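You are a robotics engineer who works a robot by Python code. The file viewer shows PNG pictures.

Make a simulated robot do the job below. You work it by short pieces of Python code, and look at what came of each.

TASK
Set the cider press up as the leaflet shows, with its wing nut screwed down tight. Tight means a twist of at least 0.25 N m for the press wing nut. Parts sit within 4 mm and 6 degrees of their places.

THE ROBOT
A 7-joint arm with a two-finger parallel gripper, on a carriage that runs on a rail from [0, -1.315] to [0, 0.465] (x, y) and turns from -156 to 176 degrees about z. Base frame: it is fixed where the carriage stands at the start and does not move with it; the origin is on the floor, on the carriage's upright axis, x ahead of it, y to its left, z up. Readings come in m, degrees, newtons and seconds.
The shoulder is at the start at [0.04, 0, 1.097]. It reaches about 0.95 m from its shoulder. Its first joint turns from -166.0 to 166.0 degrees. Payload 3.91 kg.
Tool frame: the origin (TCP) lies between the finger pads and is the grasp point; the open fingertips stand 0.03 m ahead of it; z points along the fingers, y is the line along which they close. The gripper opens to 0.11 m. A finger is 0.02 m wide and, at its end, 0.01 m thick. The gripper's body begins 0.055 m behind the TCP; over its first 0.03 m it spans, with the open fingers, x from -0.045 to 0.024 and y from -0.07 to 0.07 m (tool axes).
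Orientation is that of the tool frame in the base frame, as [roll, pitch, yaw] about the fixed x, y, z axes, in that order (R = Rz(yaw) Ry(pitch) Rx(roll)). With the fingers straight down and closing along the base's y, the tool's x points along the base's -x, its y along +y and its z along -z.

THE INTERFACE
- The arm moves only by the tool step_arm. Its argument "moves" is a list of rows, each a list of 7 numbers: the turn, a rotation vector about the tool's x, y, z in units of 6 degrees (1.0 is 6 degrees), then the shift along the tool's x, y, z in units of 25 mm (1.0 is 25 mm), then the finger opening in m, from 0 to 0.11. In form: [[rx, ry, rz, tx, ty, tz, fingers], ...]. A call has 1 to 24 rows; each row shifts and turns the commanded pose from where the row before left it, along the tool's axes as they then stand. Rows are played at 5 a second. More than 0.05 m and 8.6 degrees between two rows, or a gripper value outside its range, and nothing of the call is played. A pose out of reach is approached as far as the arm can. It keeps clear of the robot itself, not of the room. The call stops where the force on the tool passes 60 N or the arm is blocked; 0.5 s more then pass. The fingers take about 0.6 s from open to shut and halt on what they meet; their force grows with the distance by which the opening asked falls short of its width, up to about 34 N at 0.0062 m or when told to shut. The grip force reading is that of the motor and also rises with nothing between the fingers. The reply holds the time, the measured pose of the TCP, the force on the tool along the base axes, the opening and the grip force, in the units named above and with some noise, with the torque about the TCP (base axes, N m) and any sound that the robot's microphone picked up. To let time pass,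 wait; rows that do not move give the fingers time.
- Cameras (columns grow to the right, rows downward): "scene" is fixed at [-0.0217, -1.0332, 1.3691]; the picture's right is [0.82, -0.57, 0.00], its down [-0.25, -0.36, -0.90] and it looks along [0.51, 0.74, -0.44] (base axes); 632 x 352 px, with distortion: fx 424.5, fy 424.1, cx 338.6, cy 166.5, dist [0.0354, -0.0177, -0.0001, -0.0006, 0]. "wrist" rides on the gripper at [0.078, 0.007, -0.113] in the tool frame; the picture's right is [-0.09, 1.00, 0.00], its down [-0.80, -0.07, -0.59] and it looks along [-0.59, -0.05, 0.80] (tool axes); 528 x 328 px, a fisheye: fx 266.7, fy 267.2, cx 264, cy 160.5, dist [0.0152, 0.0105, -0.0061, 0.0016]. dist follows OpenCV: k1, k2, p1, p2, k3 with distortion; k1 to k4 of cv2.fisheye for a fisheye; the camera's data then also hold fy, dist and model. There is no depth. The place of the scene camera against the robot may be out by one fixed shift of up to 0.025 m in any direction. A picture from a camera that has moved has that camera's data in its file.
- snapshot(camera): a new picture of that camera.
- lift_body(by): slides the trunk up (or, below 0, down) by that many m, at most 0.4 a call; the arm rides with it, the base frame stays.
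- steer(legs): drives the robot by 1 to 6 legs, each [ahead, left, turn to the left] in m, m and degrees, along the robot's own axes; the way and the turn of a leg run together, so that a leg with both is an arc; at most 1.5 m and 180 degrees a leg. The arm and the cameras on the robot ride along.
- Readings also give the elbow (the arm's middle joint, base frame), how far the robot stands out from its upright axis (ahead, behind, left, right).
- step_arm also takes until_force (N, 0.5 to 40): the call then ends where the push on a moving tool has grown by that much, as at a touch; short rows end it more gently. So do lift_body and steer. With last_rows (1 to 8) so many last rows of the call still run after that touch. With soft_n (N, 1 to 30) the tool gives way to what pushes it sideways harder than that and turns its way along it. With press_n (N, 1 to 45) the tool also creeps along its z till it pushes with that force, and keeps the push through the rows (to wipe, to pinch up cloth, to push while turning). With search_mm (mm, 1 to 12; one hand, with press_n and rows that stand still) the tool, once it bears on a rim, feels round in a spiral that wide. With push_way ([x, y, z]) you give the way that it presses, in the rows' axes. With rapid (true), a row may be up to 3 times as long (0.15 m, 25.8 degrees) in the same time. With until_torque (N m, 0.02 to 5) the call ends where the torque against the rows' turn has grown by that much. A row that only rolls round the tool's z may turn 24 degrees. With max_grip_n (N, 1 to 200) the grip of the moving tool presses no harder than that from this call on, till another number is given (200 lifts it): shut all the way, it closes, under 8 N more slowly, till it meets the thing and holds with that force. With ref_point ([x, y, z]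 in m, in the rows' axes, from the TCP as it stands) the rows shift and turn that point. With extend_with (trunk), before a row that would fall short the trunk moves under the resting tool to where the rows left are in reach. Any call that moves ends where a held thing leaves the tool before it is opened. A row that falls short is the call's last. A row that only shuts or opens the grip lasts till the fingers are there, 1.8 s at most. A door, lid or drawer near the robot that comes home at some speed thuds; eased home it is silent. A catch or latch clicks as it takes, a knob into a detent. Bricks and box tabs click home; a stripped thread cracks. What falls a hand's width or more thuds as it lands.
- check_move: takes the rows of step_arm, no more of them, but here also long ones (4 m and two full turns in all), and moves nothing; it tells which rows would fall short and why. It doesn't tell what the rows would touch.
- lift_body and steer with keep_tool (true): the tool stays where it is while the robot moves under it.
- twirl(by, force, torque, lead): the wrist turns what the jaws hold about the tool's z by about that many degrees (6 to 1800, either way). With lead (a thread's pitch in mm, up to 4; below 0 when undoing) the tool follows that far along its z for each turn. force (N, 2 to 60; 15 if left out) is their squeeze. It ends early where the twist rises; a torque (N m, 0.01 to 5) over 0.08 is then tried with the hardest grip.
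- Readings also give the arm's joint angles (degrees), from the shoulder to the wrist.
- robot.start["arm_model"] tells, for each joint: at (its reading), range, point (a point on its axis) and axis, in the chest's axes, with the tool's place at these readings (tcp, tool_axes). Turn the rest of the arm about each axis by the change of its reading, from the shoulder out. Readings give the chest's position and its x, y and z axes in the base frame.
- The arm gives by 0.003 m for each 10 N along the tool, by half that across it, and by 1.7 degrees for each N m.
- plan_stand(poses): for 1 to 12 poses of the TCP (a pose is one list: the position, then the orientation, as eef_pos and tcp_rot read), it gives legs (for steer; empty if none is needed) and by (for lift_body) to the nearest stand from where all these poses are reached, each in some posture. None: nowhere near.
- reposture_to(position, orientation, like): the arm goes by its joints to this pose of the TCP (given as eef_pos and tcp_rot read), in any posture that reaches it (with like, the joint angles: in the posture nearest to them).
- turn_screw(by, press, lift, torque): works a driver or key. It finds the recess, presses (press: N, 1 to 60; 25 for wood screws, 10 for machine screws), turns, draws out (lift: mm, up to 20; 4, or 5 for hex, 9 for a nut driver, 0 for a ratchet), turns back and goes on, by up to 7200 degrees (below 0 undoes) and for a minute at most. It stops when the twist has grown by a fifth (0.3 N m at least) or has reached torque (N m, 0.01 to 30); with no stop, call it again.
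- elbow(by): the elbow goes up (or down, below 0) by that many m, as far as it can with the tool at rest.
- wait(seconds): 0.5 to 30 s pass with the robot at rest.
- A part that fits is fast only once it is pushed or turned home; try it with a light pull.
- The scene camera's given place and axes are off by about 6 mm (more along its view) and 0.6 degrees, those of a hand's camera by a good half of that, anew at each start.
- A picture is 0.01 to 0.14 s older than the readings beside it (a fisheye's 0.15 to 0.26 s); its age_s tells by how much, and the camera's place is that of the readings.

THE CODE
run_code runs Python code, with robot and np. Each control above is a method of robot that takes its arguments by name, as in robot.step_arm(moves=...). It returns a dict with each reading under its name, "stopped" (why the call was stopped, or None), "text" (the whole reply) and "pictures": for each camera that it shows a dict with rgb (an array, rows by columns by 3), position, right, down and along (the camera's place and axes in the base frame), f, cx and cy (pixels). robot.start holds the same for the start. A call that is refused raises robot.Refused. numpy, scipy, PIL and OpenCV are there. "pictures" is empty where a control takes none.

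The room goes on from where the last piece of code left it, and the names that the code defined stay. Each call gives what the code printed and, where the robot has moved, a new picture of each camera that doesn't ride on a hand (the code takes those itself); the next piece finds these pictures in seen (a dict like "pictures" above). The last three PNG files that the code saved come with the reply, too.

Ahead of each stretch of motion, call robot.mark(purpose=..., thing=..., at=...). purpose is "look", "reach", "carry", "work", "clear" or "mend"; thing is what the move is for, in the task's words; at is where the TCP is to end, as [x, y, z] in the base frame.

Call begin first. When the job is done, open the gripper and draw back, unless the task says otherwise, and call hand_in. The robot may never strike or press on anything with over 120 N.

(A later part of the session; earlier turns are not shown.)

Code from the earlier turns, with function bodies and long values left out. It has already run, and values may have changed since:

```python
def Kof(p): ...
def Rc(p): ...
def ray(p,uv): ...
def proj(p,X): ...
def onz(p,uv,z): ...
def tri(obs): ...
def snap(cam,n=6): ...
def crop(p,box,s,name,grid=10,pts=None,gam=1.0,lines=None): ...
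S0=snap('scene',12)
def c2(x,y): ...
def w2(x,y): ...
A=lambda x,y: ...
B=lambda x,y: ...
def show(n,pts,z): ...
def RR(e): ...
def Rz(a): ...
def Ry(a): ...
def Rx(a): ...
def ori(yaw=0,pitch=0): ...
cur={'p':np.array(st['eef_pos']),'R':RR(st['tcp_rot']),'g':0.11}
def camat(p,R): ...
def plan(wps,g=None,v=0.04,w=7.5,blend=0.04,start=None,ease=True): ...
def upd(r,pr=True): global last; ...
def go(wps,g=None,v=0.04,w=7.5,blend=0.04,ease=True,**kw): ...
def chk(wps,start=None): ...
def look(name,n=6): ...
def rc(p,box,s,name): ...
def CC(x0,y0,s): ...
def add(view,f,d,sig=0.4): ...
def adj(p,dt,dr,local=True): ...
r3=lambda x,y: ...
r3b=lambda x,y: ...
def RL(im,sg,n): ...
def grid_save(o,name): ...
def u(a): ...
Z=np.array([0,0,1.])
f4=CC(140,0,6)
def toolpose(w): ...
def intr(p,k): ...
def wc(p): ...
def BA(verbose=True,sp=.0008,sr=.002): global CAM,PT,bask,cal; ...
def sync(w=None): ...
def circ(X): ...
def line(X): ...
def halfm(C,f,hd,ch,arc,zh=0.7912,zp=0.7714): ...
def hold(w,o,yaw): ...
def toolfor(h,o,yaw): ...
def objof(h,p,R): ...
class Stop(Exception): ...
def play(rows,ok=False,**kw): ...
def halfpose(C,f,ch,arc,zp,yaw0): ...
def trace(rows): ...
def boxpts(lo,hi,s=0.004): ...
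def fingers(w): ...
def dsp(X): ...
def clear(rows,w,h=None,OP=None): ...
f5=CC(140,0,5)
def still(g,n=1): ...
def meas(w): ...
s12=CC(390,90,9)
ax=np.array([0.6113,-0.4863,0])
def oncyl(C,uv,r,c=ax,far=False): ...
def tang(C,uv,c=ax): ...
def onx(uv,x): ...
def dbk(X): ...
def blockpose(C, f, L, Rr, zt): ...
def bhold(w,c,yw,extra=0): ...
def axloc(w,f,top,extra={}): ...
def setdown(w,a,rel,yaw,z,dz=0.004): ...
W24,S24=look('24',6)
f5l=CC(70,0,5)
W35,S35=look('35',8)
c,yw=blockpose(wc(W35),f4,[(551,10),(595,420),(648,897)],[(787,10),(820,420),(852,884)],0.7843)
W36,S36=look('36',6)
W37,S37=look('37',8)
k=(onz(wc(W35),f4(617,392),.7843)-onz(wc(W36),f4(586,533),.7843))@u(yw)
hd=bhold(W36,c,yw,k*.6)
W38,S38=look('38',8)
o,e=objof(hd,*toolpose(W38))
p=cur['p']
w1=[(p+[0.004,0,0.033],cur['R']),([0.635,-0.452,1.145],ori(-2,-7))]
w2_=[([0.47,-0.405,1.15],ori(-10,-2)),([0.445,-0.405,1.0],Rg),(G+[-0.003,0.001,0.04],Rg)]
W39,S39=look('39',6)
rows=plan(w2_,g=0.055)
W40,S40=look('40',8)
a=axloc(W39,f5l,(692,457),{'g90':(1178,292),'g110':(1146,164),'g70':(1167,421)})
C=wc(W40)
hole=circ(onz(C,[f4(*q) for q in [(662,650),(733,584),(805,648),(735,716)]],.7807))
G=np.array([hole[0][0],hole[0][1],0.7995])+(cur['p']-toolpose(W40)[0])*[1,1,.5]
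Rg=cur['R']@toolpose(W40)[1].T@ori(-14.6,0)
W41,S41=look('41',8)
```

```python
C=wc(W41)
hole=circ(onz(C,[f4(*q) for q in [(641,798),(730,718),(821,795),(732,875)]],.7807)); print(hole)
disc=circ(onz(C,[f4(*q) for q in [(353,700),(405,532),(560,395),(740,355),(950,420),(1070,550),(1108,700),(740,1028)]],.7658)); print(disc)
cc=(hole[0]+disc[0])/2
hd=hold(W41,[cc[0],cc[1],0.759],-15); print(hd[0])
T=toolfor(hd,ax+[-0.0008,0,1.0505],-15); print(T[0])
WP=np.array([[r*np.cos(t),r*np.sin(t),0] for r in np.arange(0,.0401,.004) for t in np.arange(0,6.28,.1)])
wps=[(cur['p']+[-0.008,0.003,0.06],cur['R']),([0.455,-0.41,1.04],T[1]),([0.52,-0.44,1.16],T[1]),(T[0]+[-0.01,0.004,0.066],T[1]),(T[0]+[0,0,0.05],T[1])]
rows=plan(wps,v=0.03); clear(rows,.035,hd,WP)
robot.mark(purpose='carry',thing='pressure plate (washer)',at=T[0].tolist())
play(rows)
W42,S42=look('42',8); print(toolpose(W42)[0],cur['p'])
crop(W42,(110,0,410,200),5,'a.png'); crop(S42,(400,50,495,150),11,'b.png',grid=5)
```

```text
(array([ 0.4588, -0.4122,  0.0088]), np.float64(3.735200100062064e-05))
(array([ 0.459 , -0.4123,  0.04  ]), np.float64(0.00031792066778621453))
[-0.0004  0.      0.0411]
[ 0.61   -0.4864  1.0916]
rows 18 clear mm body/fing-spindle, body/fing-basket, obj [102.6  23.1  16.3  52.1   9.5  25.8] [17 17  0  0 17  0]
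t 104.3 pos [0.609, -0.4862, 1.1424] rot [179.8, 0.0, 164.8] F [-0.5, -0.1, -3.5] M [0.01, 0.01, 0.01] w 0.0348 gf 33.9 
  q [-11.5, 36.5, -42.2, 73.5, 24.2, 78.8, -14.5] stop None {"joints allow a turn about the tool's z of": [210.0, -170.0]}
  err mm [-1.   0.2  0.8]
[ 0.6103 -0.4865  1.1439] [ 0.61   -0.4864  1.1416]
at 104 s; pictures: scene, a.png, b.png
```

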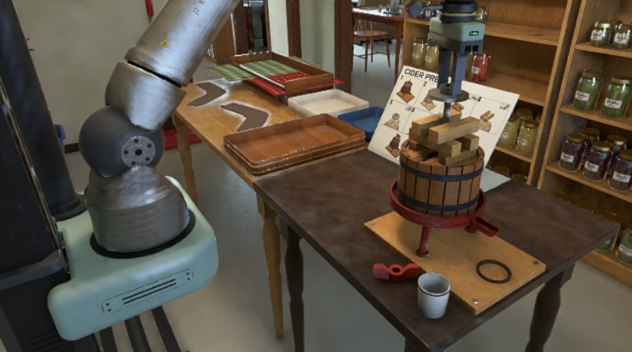

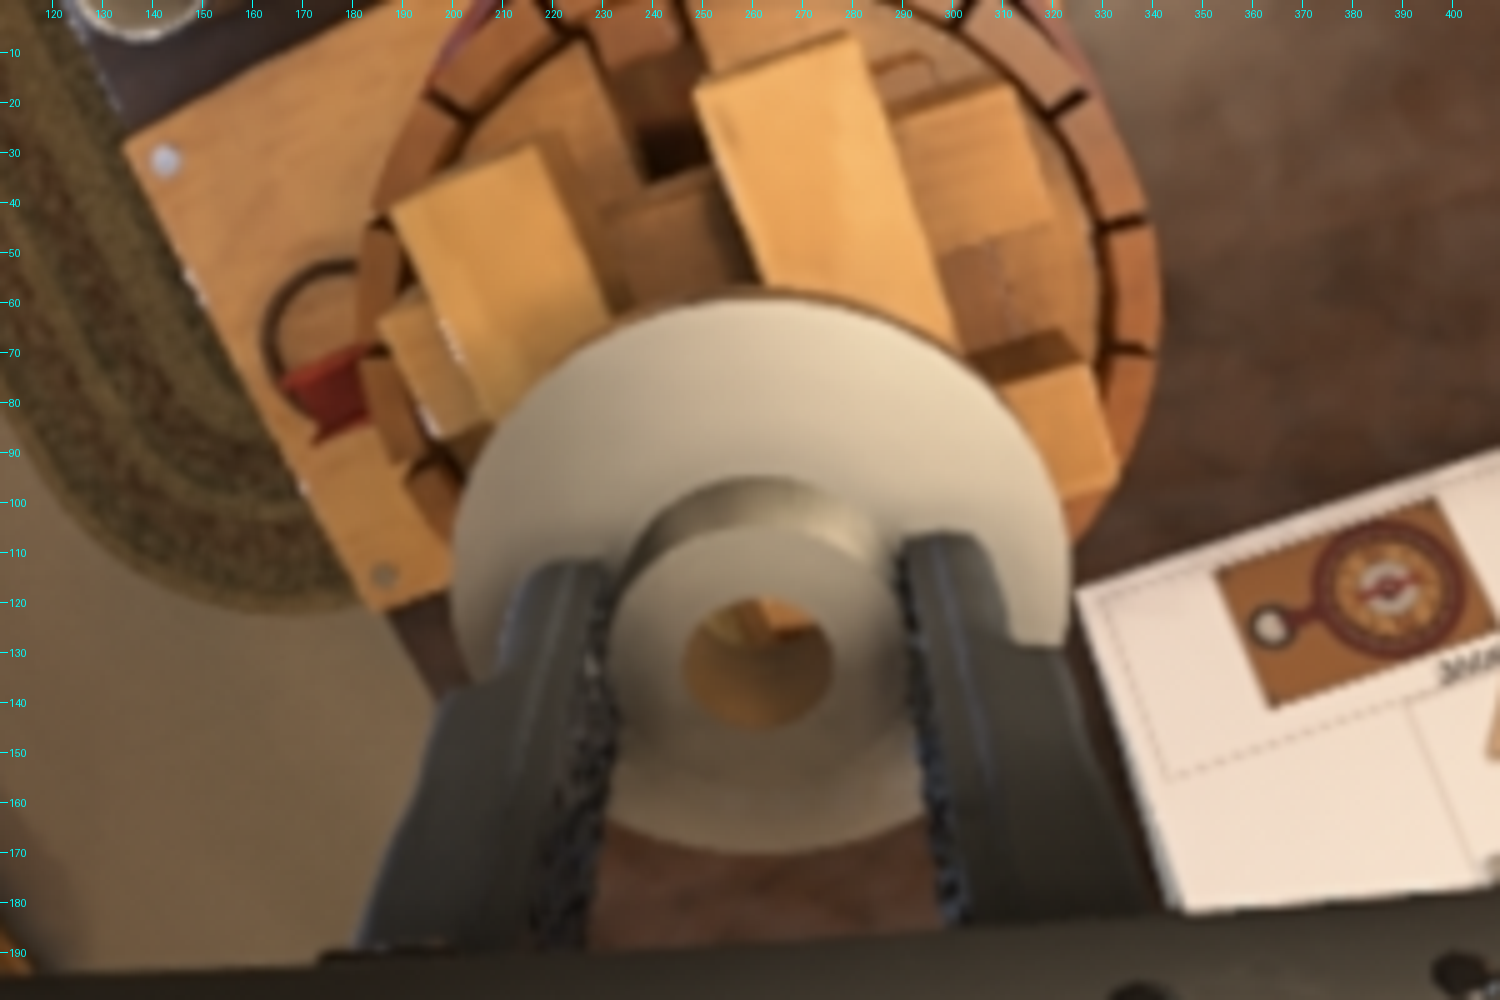

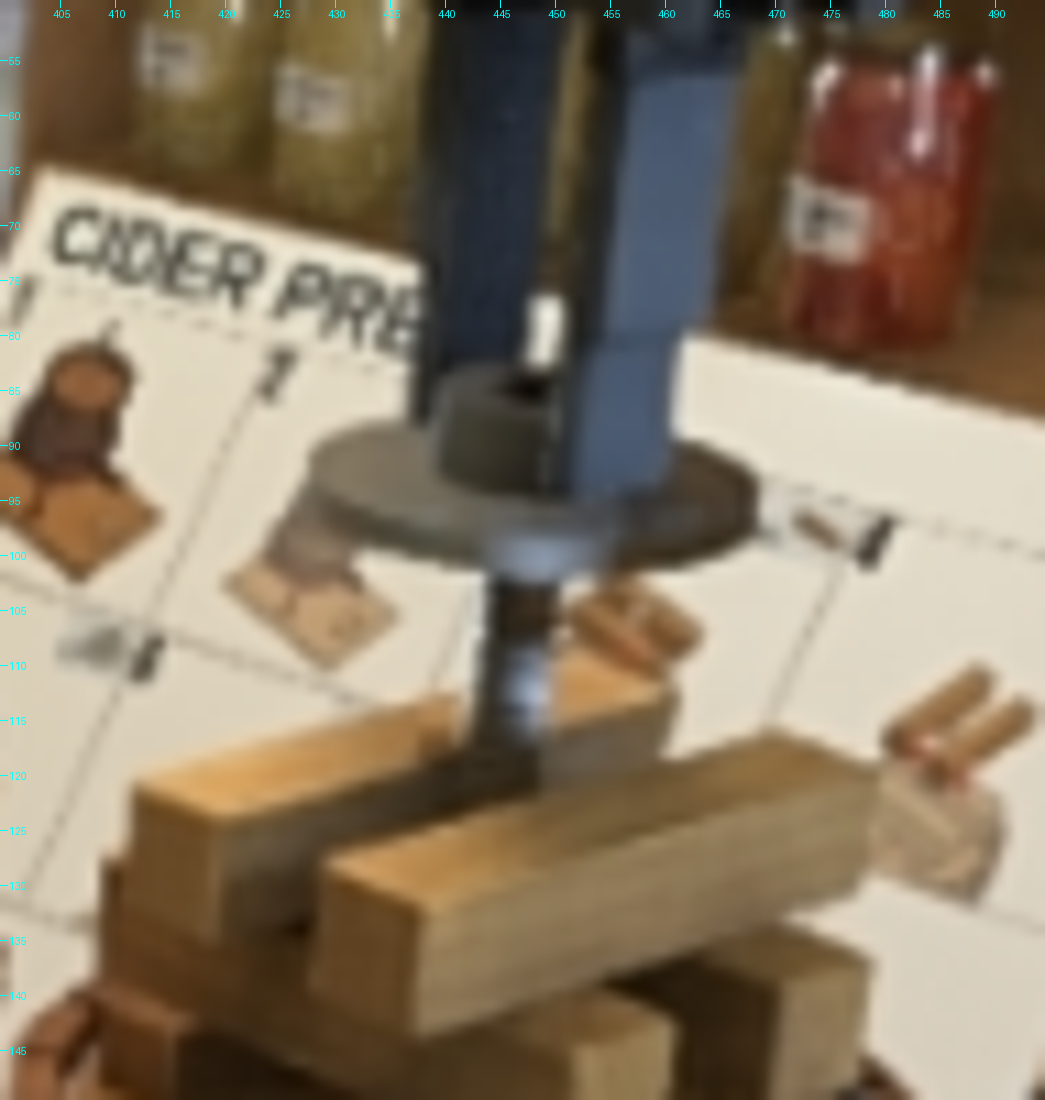

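```python
f5m=CC(110,0,5)
REF=np.array([[-0.0603,-0.0383],[-0.0606,-0.0128],[-0.0589,0.012],[-0.0587,0.0384]])
def axblk(w,f,Q):
    C=wc(w); X=onz(C,[f(*q) for q in Q],1.0508)[:,:2]-REF; print(X); return np.r_[X.mean(0),0]
a=axblk(W42,f5m,[(389,207),(537,144),(693,92),(856,33)])
o,e=objof(hd,*toolpose(W42)); print(a,o,o-a,e)
for n,q in {'g90':(1124,222),'g110':(1068,102),'g70':(1132,350),'g230':(446,104)}.items(): print(n,((onz(wc(W42),f5m(*q),PT[n][2])-PT[n])[:2]*1000).round(1))
fs=CC(400,50,11)
print(proj(CAM['S'],[PT['top']+[0,0,z] for z in (0,.012,.018)]),fs((308+762)/2,482))
```

```text
[[ 0.6117 -0.4885]
 [ 0.6123 -0.4883]
 [ 0.6119 -0.4882]
 [ 0.6114 -0.4887]]
[ 0.6118 -0.4884  0.    ] [ 0.6107 -0.4864  1.1027] [-0.0011  0.002   1.1027] [ -0.0167   0.0549 -15.0483]
g90 [-0.2 -1.6]
g110 [-0.2 -1.3]
g70 [ 0.2 -2.1]
g230 [-18.5  19.8]
[[446.8545 100.5883]
 [447.5306  94.7087]
 [447.8724  91.7395]] (448.1363636363636, 93.31818181818181)
at 104 s; pictures: none, as the robot has not moved
```

```python
def ring(c,r,n=40): t=np.linspace(0,2*np.pi,n); return np.array(c)+r*np.c_[np.cos(t),np.sin(t),0*t]
Sx=snap('scene',30)
L=[proj(CAM['S'],ring([*PT['top'][:2],z],r)) for z,r in [(1.1022,.04),(1.1087,.04),(1.1232,.018),(1.085,.0075),(1.06,.0075)]]
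crop(Sx,(420,75,476,122),24,'a.png',grid=2,lines=L)
L=[proj(CAM['S'],ring([*PT['top'][:2],z],r)) for z,r in [(1.0909,.0061),(1.085,.0075),(1.06,.0075)]]
crop(S40,(420,75,476,122),24,'b.png',grid=2,lines=L)
```

```text
at 104 s; pictures: a.png, b.png
```

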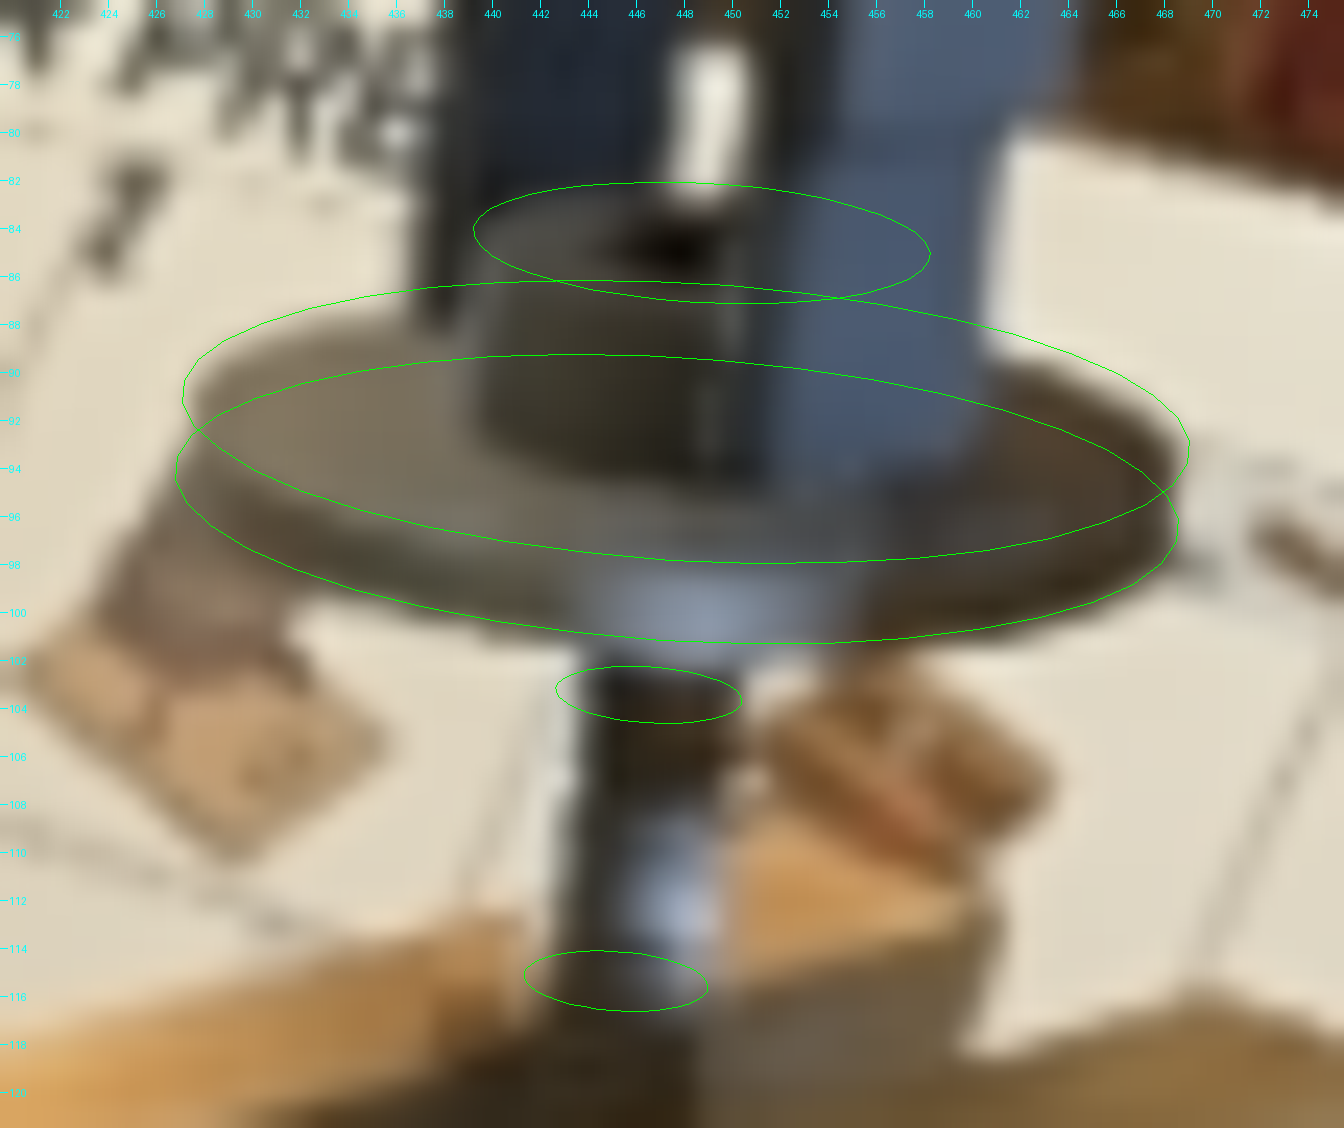

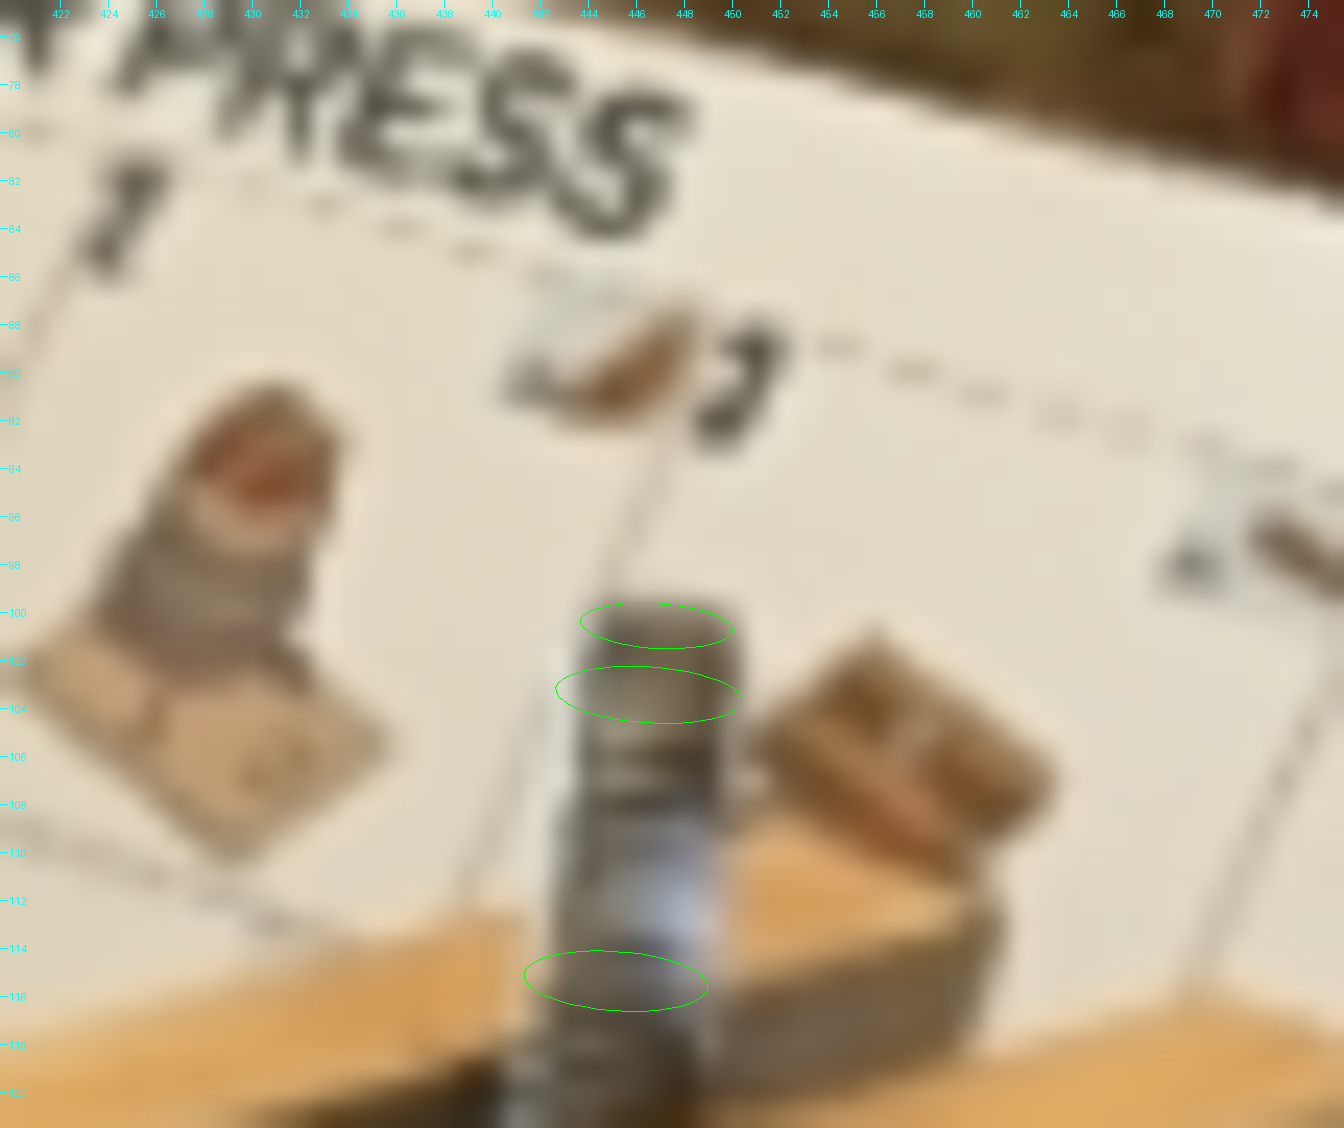

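```python
p=cur['p']+[0.0004,-0.0009,0]
robot.mark(purpose='carry',thing='pressure plate (washer)',at=[p[0],p[1],1.0916])
go([([p[0],p[1],1.138],T[1]),([p[0],p[1],1.087],T[1])],v=0.005,blend=0.002,until_force=4,ok=True)
W43,S43=look('43',8); print(sync(W43))
crop(W43,(110,0,410,200),5,'a.png'); crop(S43,(400,50,495,150),11,'b.png',grid=5)
```

```text
t 107.2 pos [0.6127, -0.4874, 1.0948] rot [179.8, 0.0, 164.8] F [-0.3, 0.1, -2.8] M [0.05, 0.01, -0.03] w 0.0348 gf 34.1 
  q [-12.2, 39.0, -42.4, 78.2, 26.5, 72.8, -16.4] stop stopped in row 12: the force on the tool changed by as much as was asked; the commanded pose now lies on the row's line, as far along as the tool got {"joints allow a turn about the tool's z of": [210.0, -180.0], 'stopped in row 12': "the force on the tool changed by as much as was asked; the commanded pose now lies on the row's line, as far along as the tool got"}
(array([ 0.6119, -0.4869,  1.0954]), array([179.8376,  -0.0223, 164.8719]))
at 107 s; pictures: scene, a.png, b.png
```

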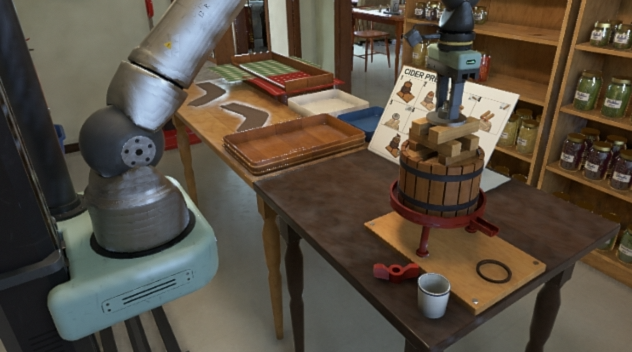

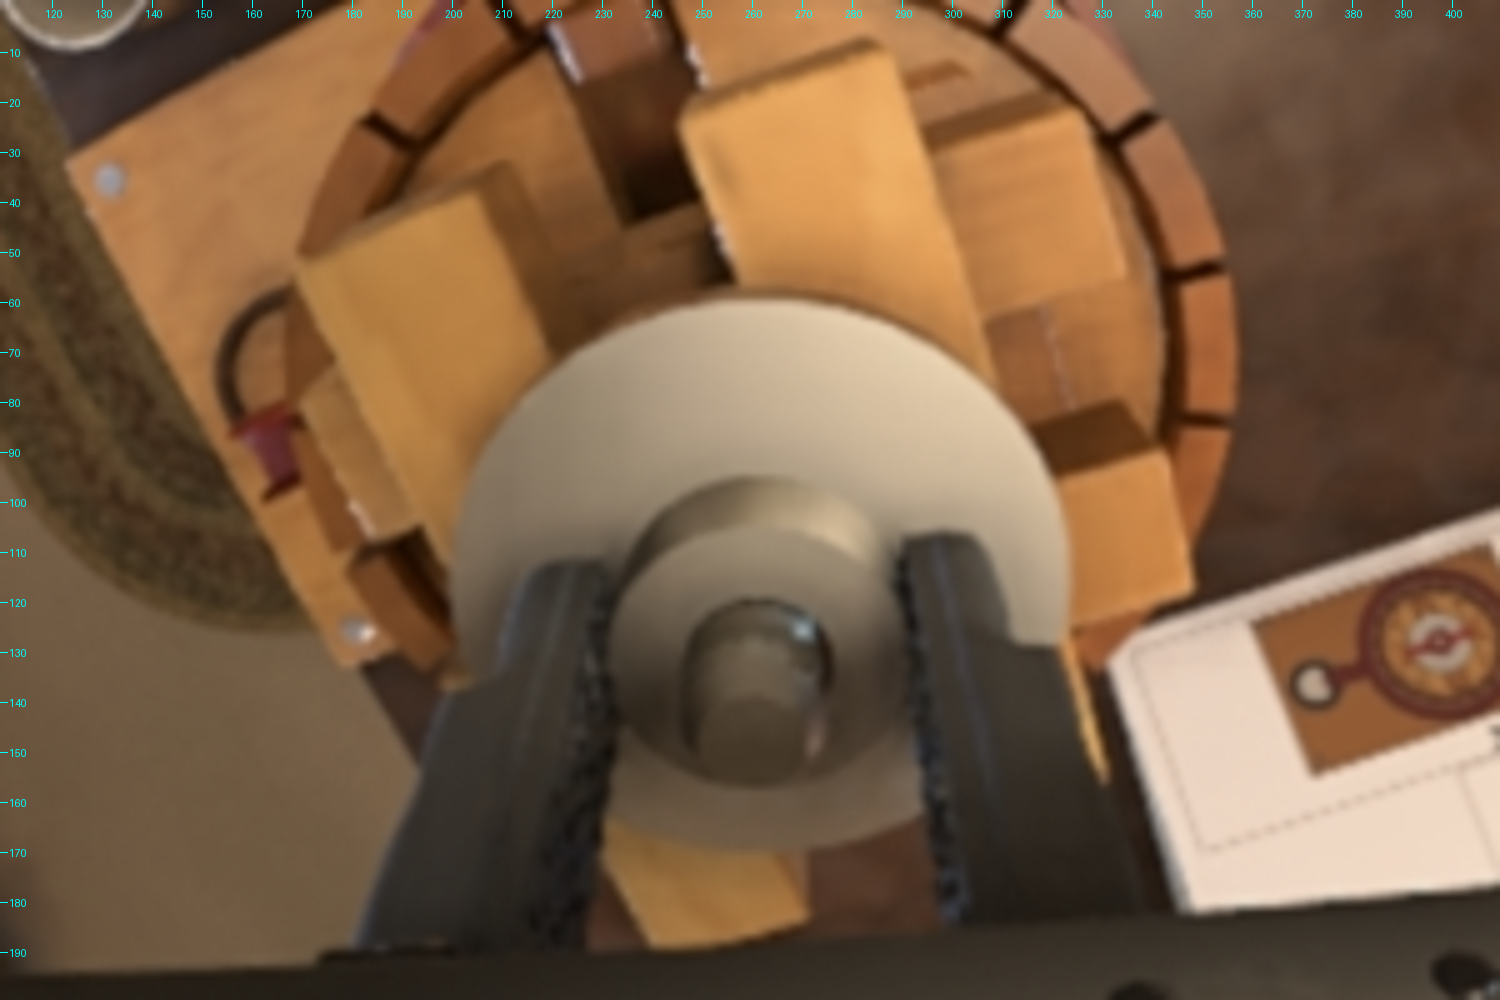

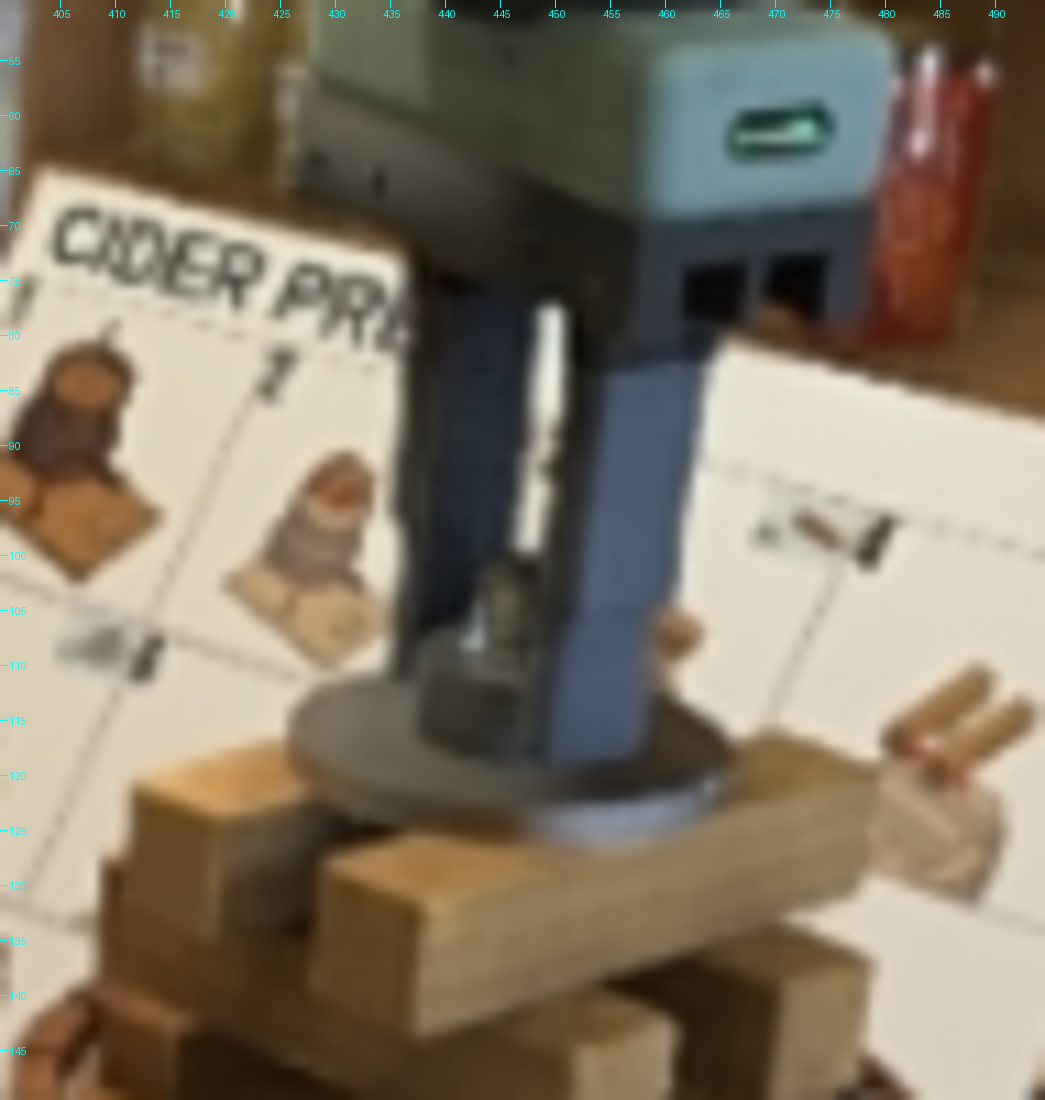

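```python
X=onz(wc(W24),[f5(150,378),f5(350,495)],.789); d=X[1]-X[0]; yw=np.degrees(np.arctan2(d[1],d[0])); print(X,yw,np.linalg.norm(d))
a=axloc(W43,f5m,(754,741)); print(objof(hd,*toolpose(W43))[0]-a)
a2=axblk(W43,f5m,[(297,264),(476,191),(678,122),(888,48)])
G=np.array([0.4505,-0.5413,0.7965]); Rg=ori(yw,0)
go([(cur['p']-0.002*Z,cur['R'])],ease=False)
p=cur['p']
w1=[(p+[0,0,0.035],cur['R']),([0.59,-0.49,1.15],ori(-17,0))]
w2_=[([0.45,-0.54,1.15],Rg),([0.435,-0.547,1.0],Rg),(G+[-0.003,-0.001,0.04],Rg)]
robot.mark(purpose='clear',thing='pressure plate (washer)',at=w1[-1][0])
play(still(.052)+plan(w1,g=.052,v=.03))
W44,S44=look('44',6)
rows=plan(w2_,g=0.052); clear(plan(w2_+[(G,Rg)]),.052)
robot.mark(purpose='reach',thing='wing nut',at=G.tolist())
play(rows)
W45,S45=look('45',8); print(toolpose(W45)[0],cur['p'])
crop(W44,(110,0,410,200),5,'a.png'); crop(W45,(140,0,400,200),6,'b.png'); crop(S45,(400,50,495,150),11,'c.png')
```

```text
[[ 0.4148 -0.5173  0.789 ]
 [ 0.4894 -0.5648  0.789 ]] -32.45404893018496 0.08843881732826238
axis here [ 0.6127 -0.4874  0.    ] [ 1.4 -1.1  0. ] []
[-0.0004  0.0006  1.0542]
[[ 0.6116 -0.4871]
 [ 0.6129 -0.4879]
 [ 0.6126 -0.4874]
 [ 0.6123 -0.4882]]
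t 107.5 pos [0.6105, -0.4867, 1.0936] rot [179.8, 0.1, 164.8] F [1.2, -0.4, 2.5] M [0.04, 0.03, 0.01] w 0.0348 gf 34.2 
  q [-12.3, 38.8, -42.4, 78.5, 26.5, 72.6, -16.4] stop None {"joints allow a turn about the tool's z of": [210.0, -180.0]}
  err mm [-1.8  0.5  0.5]
t 109.6 pos [0.5894, -0.4891, 1.1483] rot [-179.7, 0.3, 163.0] F [-0.5, -0.4, 0.1] M [-0.02, 0.0, 0.03] w 0.0514 gf 0.1 
  q [-13.7, 33.5, -44.3, 78.2, 23.0, 77.4, -13.7] stop None {"joints allow a turn about the tool's z of": [210.0, -170.0]}
  err mm [-0.6  0.9 -1.7]
rows 14 clear mm body/fing-spindle, body/fing-basket, obj [100.8  31.2   3.8  28.2] [13  0 13 13]
t 112.7 pos [0.4427, -0.5438, 0.8363] rot [-179.8, 0.1, 147.6] F [-0.2, 0.3, 0.2] M [-0.01, 0.0, -0.02] w 0.0514 gf 0.0 
  q [1.4, 45.1, -29.7, 116.8, 44.4, 29.7, -31.4] stop None {"joints allow a turn about the tool's z of": [220.0, -230.0]}
  err mm [-4.8 -1.5 -0.2]
[ 0.4451 -0.5437  0.8365] [ 0.4475 -0.5423  0.8365]
at 113 s; pictures: scene, a.png, b.png, c.png
```

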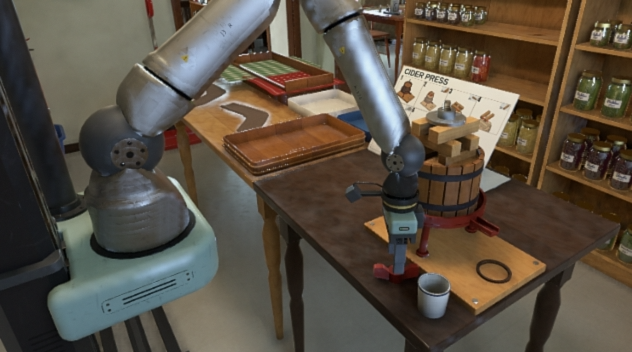

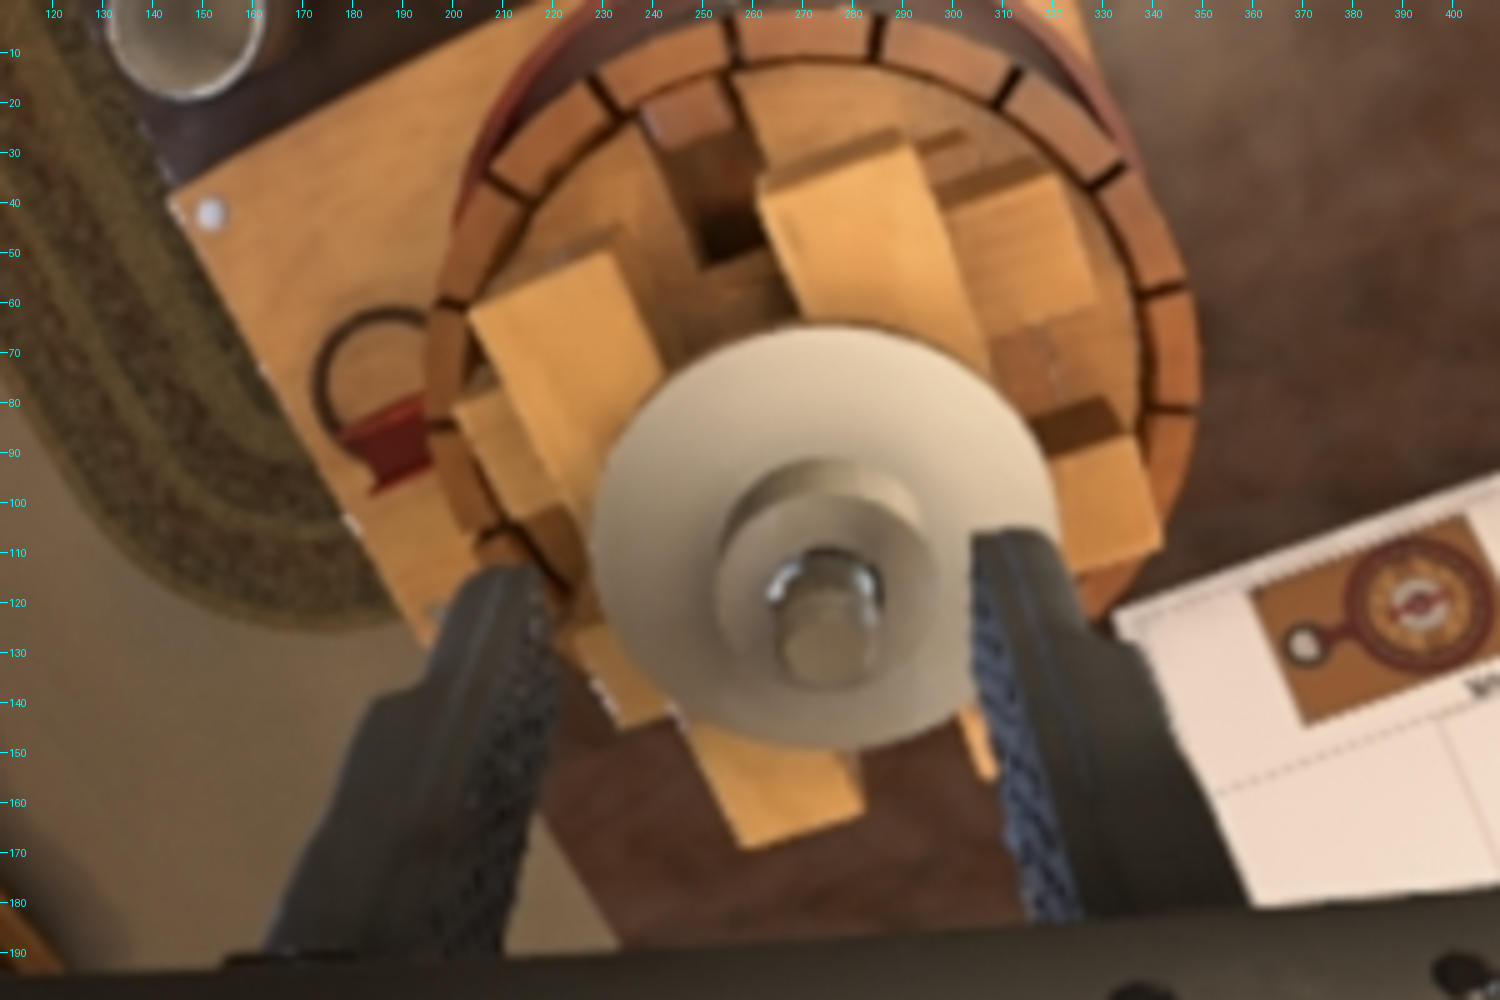

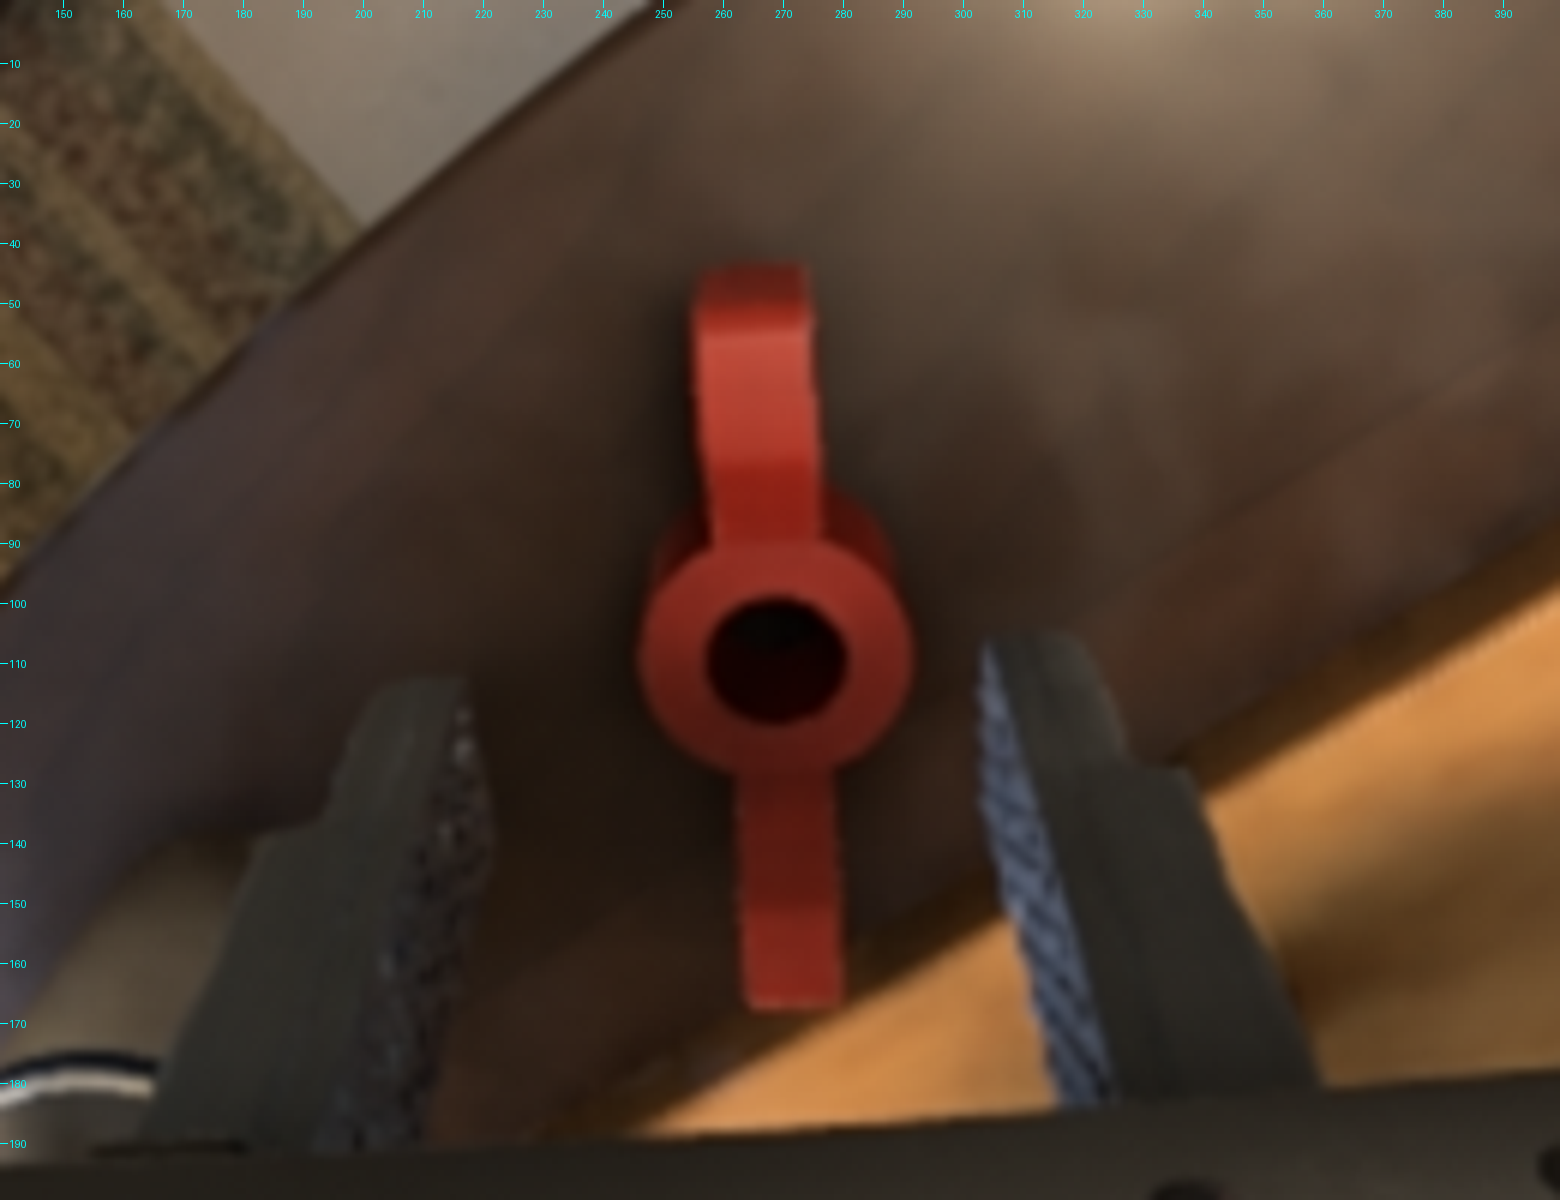

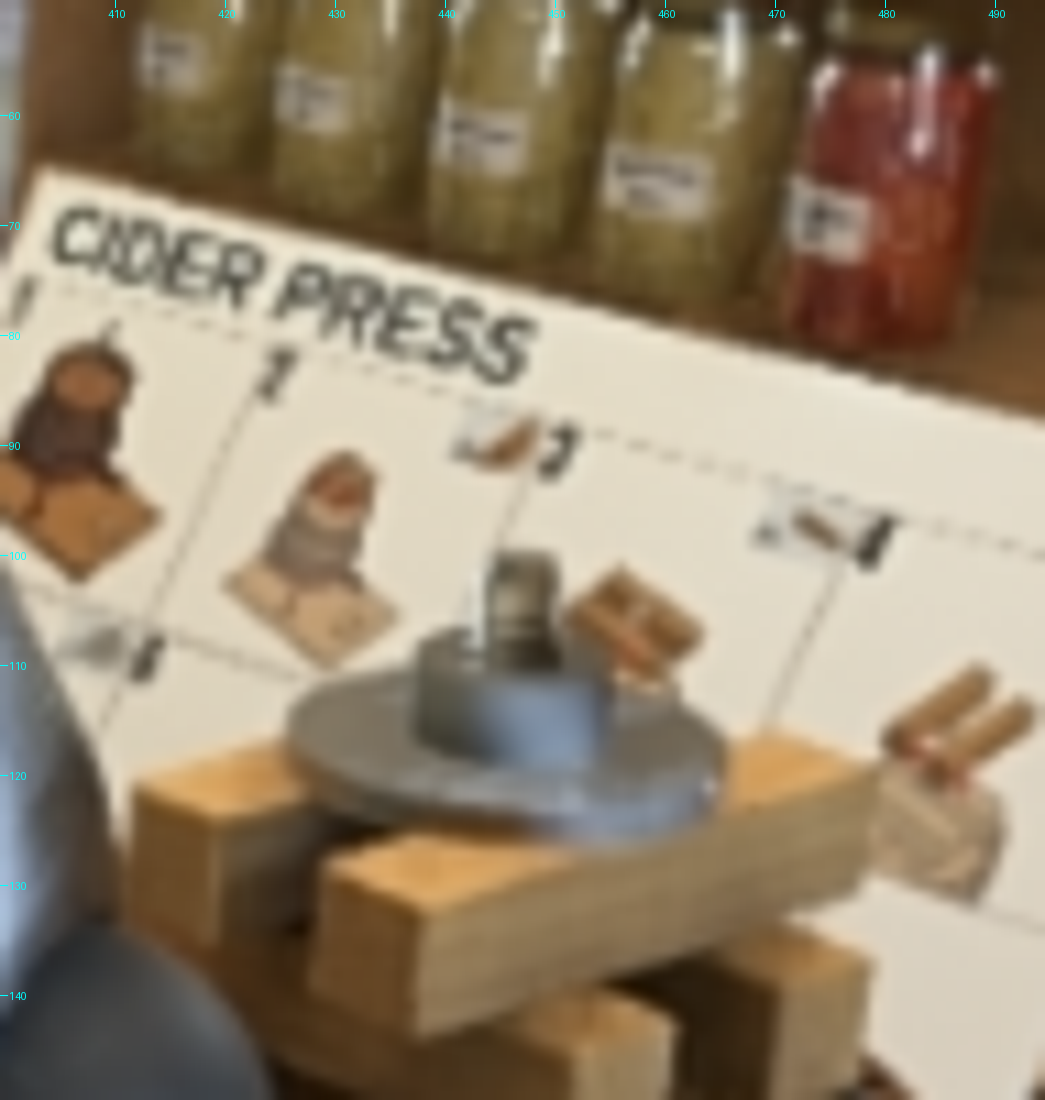

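```python
C=wc(W45)
hole=circ(onz(C,[f4(*q) for q in [(705,661),(777,596),(849,658),(778,724)]],.7803)); print(hole)
hub=circ(onz(C,[f4(*q) for q in [(638,660),(700,556),(860,558),(915,658),(870,752),(690,755)]],.7803)); print(hub)
X=onz(C,[f4(754,331),f4(795,1008)],.789); d=X[1]-X[0]; print(X,np.degrees(np.arctan2(d[1],d[0])))
off=cur['p']-toolpose(W45)[0]
G=np.array([hole[0][0],hole[0][1],0.7965])+off*[.85,.85,.5]; Rg=cur['R']@toolpose(W45)[1].T@ori(-26,0); print(G)
assert np.linalg.norm((G-cur['p'])[:2])<0.009
robot.mark(purpose='reach',thing='wing nut',at=G.tolist())
play(plan([(G+0.018*Z,Rg),(G,Rg)],v=0.016)+still(.052)+still(0.0))
W46,S46=look('46',8); print(toolpose(W46)[0])
crop(W46,(140,0,400,200),6,'a.png')
```

```text
(array([ 0.4506, -0.5415,  0.0084]), np.float64(5.807113207352381e-05))
(array([ 0.4509, -0.5416,  0.0163]), np.float64(0.00010433830064177432))
[[ 0.4155 -0.5184  0.789 ]
 [ 0.4879 -0.5663  0.789 ]] -33.508535209195614
[ 0.4526 -0.5403  0.7965]
t 114.8 pos [0.4517, -0.5419, 0.7964] rot [179.9, 0.0, 154.1] F [0.5, -0.4, -0.2] M [-0.01, 0.01, 0.01] w 0.0312 gf 34.2 
  q [5.8, 49.5, -23.5, 114.7, 45.6, 25.1, -38.4] stop None {'mean force': [-0.08, 0.16, 0.52], "joints allow a turn about the tool's z of": [230.0, -230.0]}
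  err mm [-0.9 -1.6 -0.1]
[ 0.4514 -0.5405  0.7966]
at 115 s; pictures: scene, a.png
```

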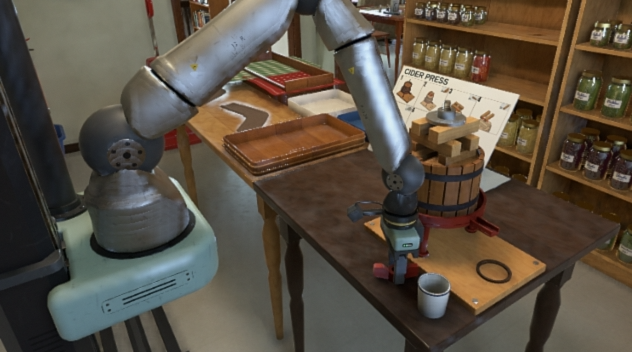

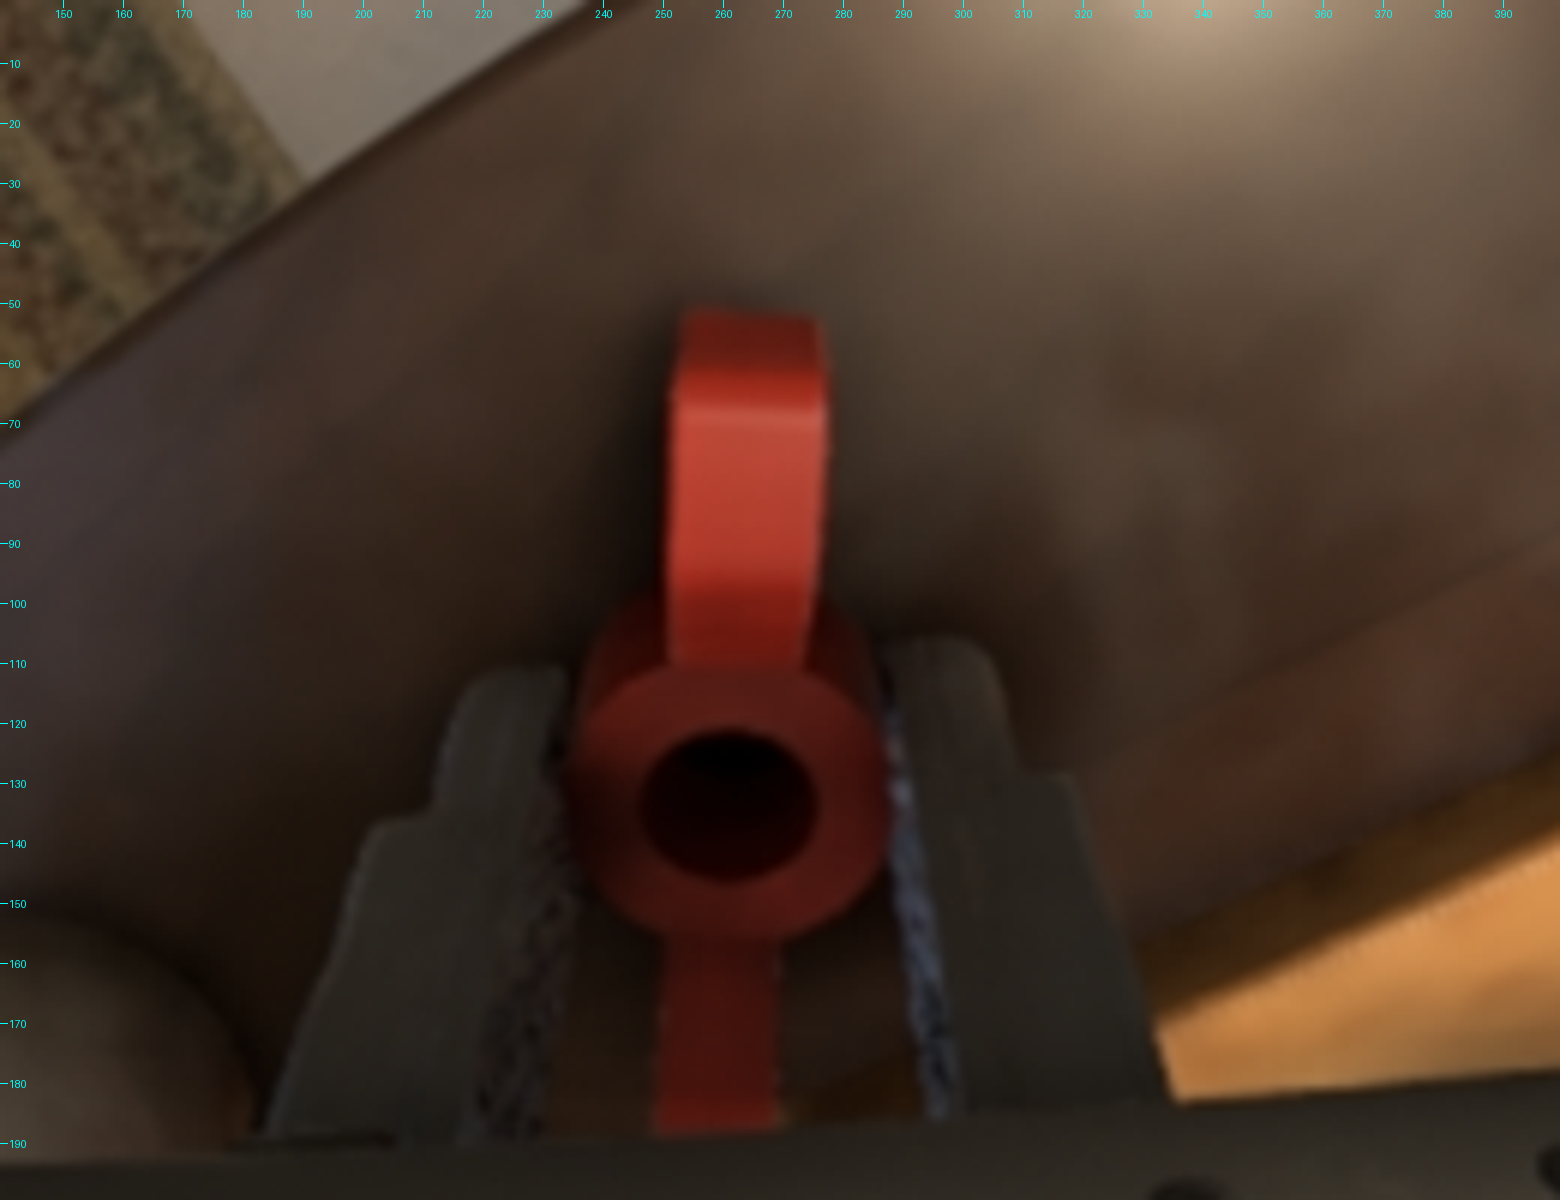

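```python
C=wc(W46)
hole=circ(onz(C,[f4(*q) for q in [(638,808),(729,729),(820,803),(730,885)]],.7803)); print(hole)
X=onz(C,[f4(750,415),f4(714,1125)],.789); d=X[1]-X[0]; wy=np.degrees(np.arctan2(d[1],d[0])); print(wy)
hd=hold(W46,[hole[0][0],hole[0][1],0.759],wy); print(hd[0])
C=wc(W44); a=axloc(W44,f5m,(828,654))
dsc=circ(onz(C,[f5m(*q) for q in [(590,540),(622,425),(720,345),(828,324),(950,352),(1030,430),(1058,520),(930,730),(830,752),(720,730),(630,655)]],1.0575)); print(dsc,dsc[0][:2]-a[:2])
T=toolfor(hd,ax+[0.001,-0.0003,1.091],wy+141); print(T[0])
NP=boxpts((-.045,-.016,0),(.045,.016,.03),.003)
wps=[(cur['p']+[-0.012,-0.004,0.06],cur['R']),([0.42,-0.55,0.98],ori(-10,0)),([0.45,-0.54,1.13],ori(40,0)),(T[0]+[-0.03,-0.01,0.035],ori(105,0)),(T[0]+[0,0,0.009],ori(115,0))]
rows=plan(wps,v=0.032,w=8); clear(rows,.032,hd,NP); chk(wps)
robot.mark(purpose='carry',thing='wing nut',at=T[0].tolist())
play(rows)
W47,S47=look('47',10); print(toolpose(W47)[0],cur['p'])
crop(W47,(110,0,410,200),5,'a.png'); crop(S47,(400,50,495,150),11,'b.png',grid=5)
```

```text
(array([ 0.4511, -0.5403,  0.0087]), np.float64(2.527347826598858e-05))
-33.462538710325276
[0.0004 0.0001 0.0376]
axis here [ 0.6113 -0.4875  0.    ] [-0.  -1.2  0. ] []
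(array([ 0.6109, -0.4866,  0.0406]), np.float64(0.0005993120235626703)) [-0.0004  0.0009]
[ 0.6123 -0.4863  1.1286]
rows 23 clear mm body/fing-spindle, body/fing-basket, obj [98.6 18.5  6.5 35.4  9.  27. ] [22 22  0  0 22  0]
every row is in reach
t 119.9 pos [0.6096, -0.4855, 1.1359] rot [-180.0, 0.0, -64.8] F [-1.0, 0.5, -1.5] M [0.01, 0.04, -0.01] w 0.0312 gf 33.7 
  q [2.9, 32.0, -16.9, 74.2, 9.0, 75.0, -135.0] stop None {"joints allow a turn about the tool's z of": [340.0, -40.0]}
  err mm [-2.7  0.8 -1.7]
[ 0.6107 -0.4867  1.1358] [ 0.6123 -0.4863  1.1376]
at 120 s; pictures: scene, a.png, b.png
```

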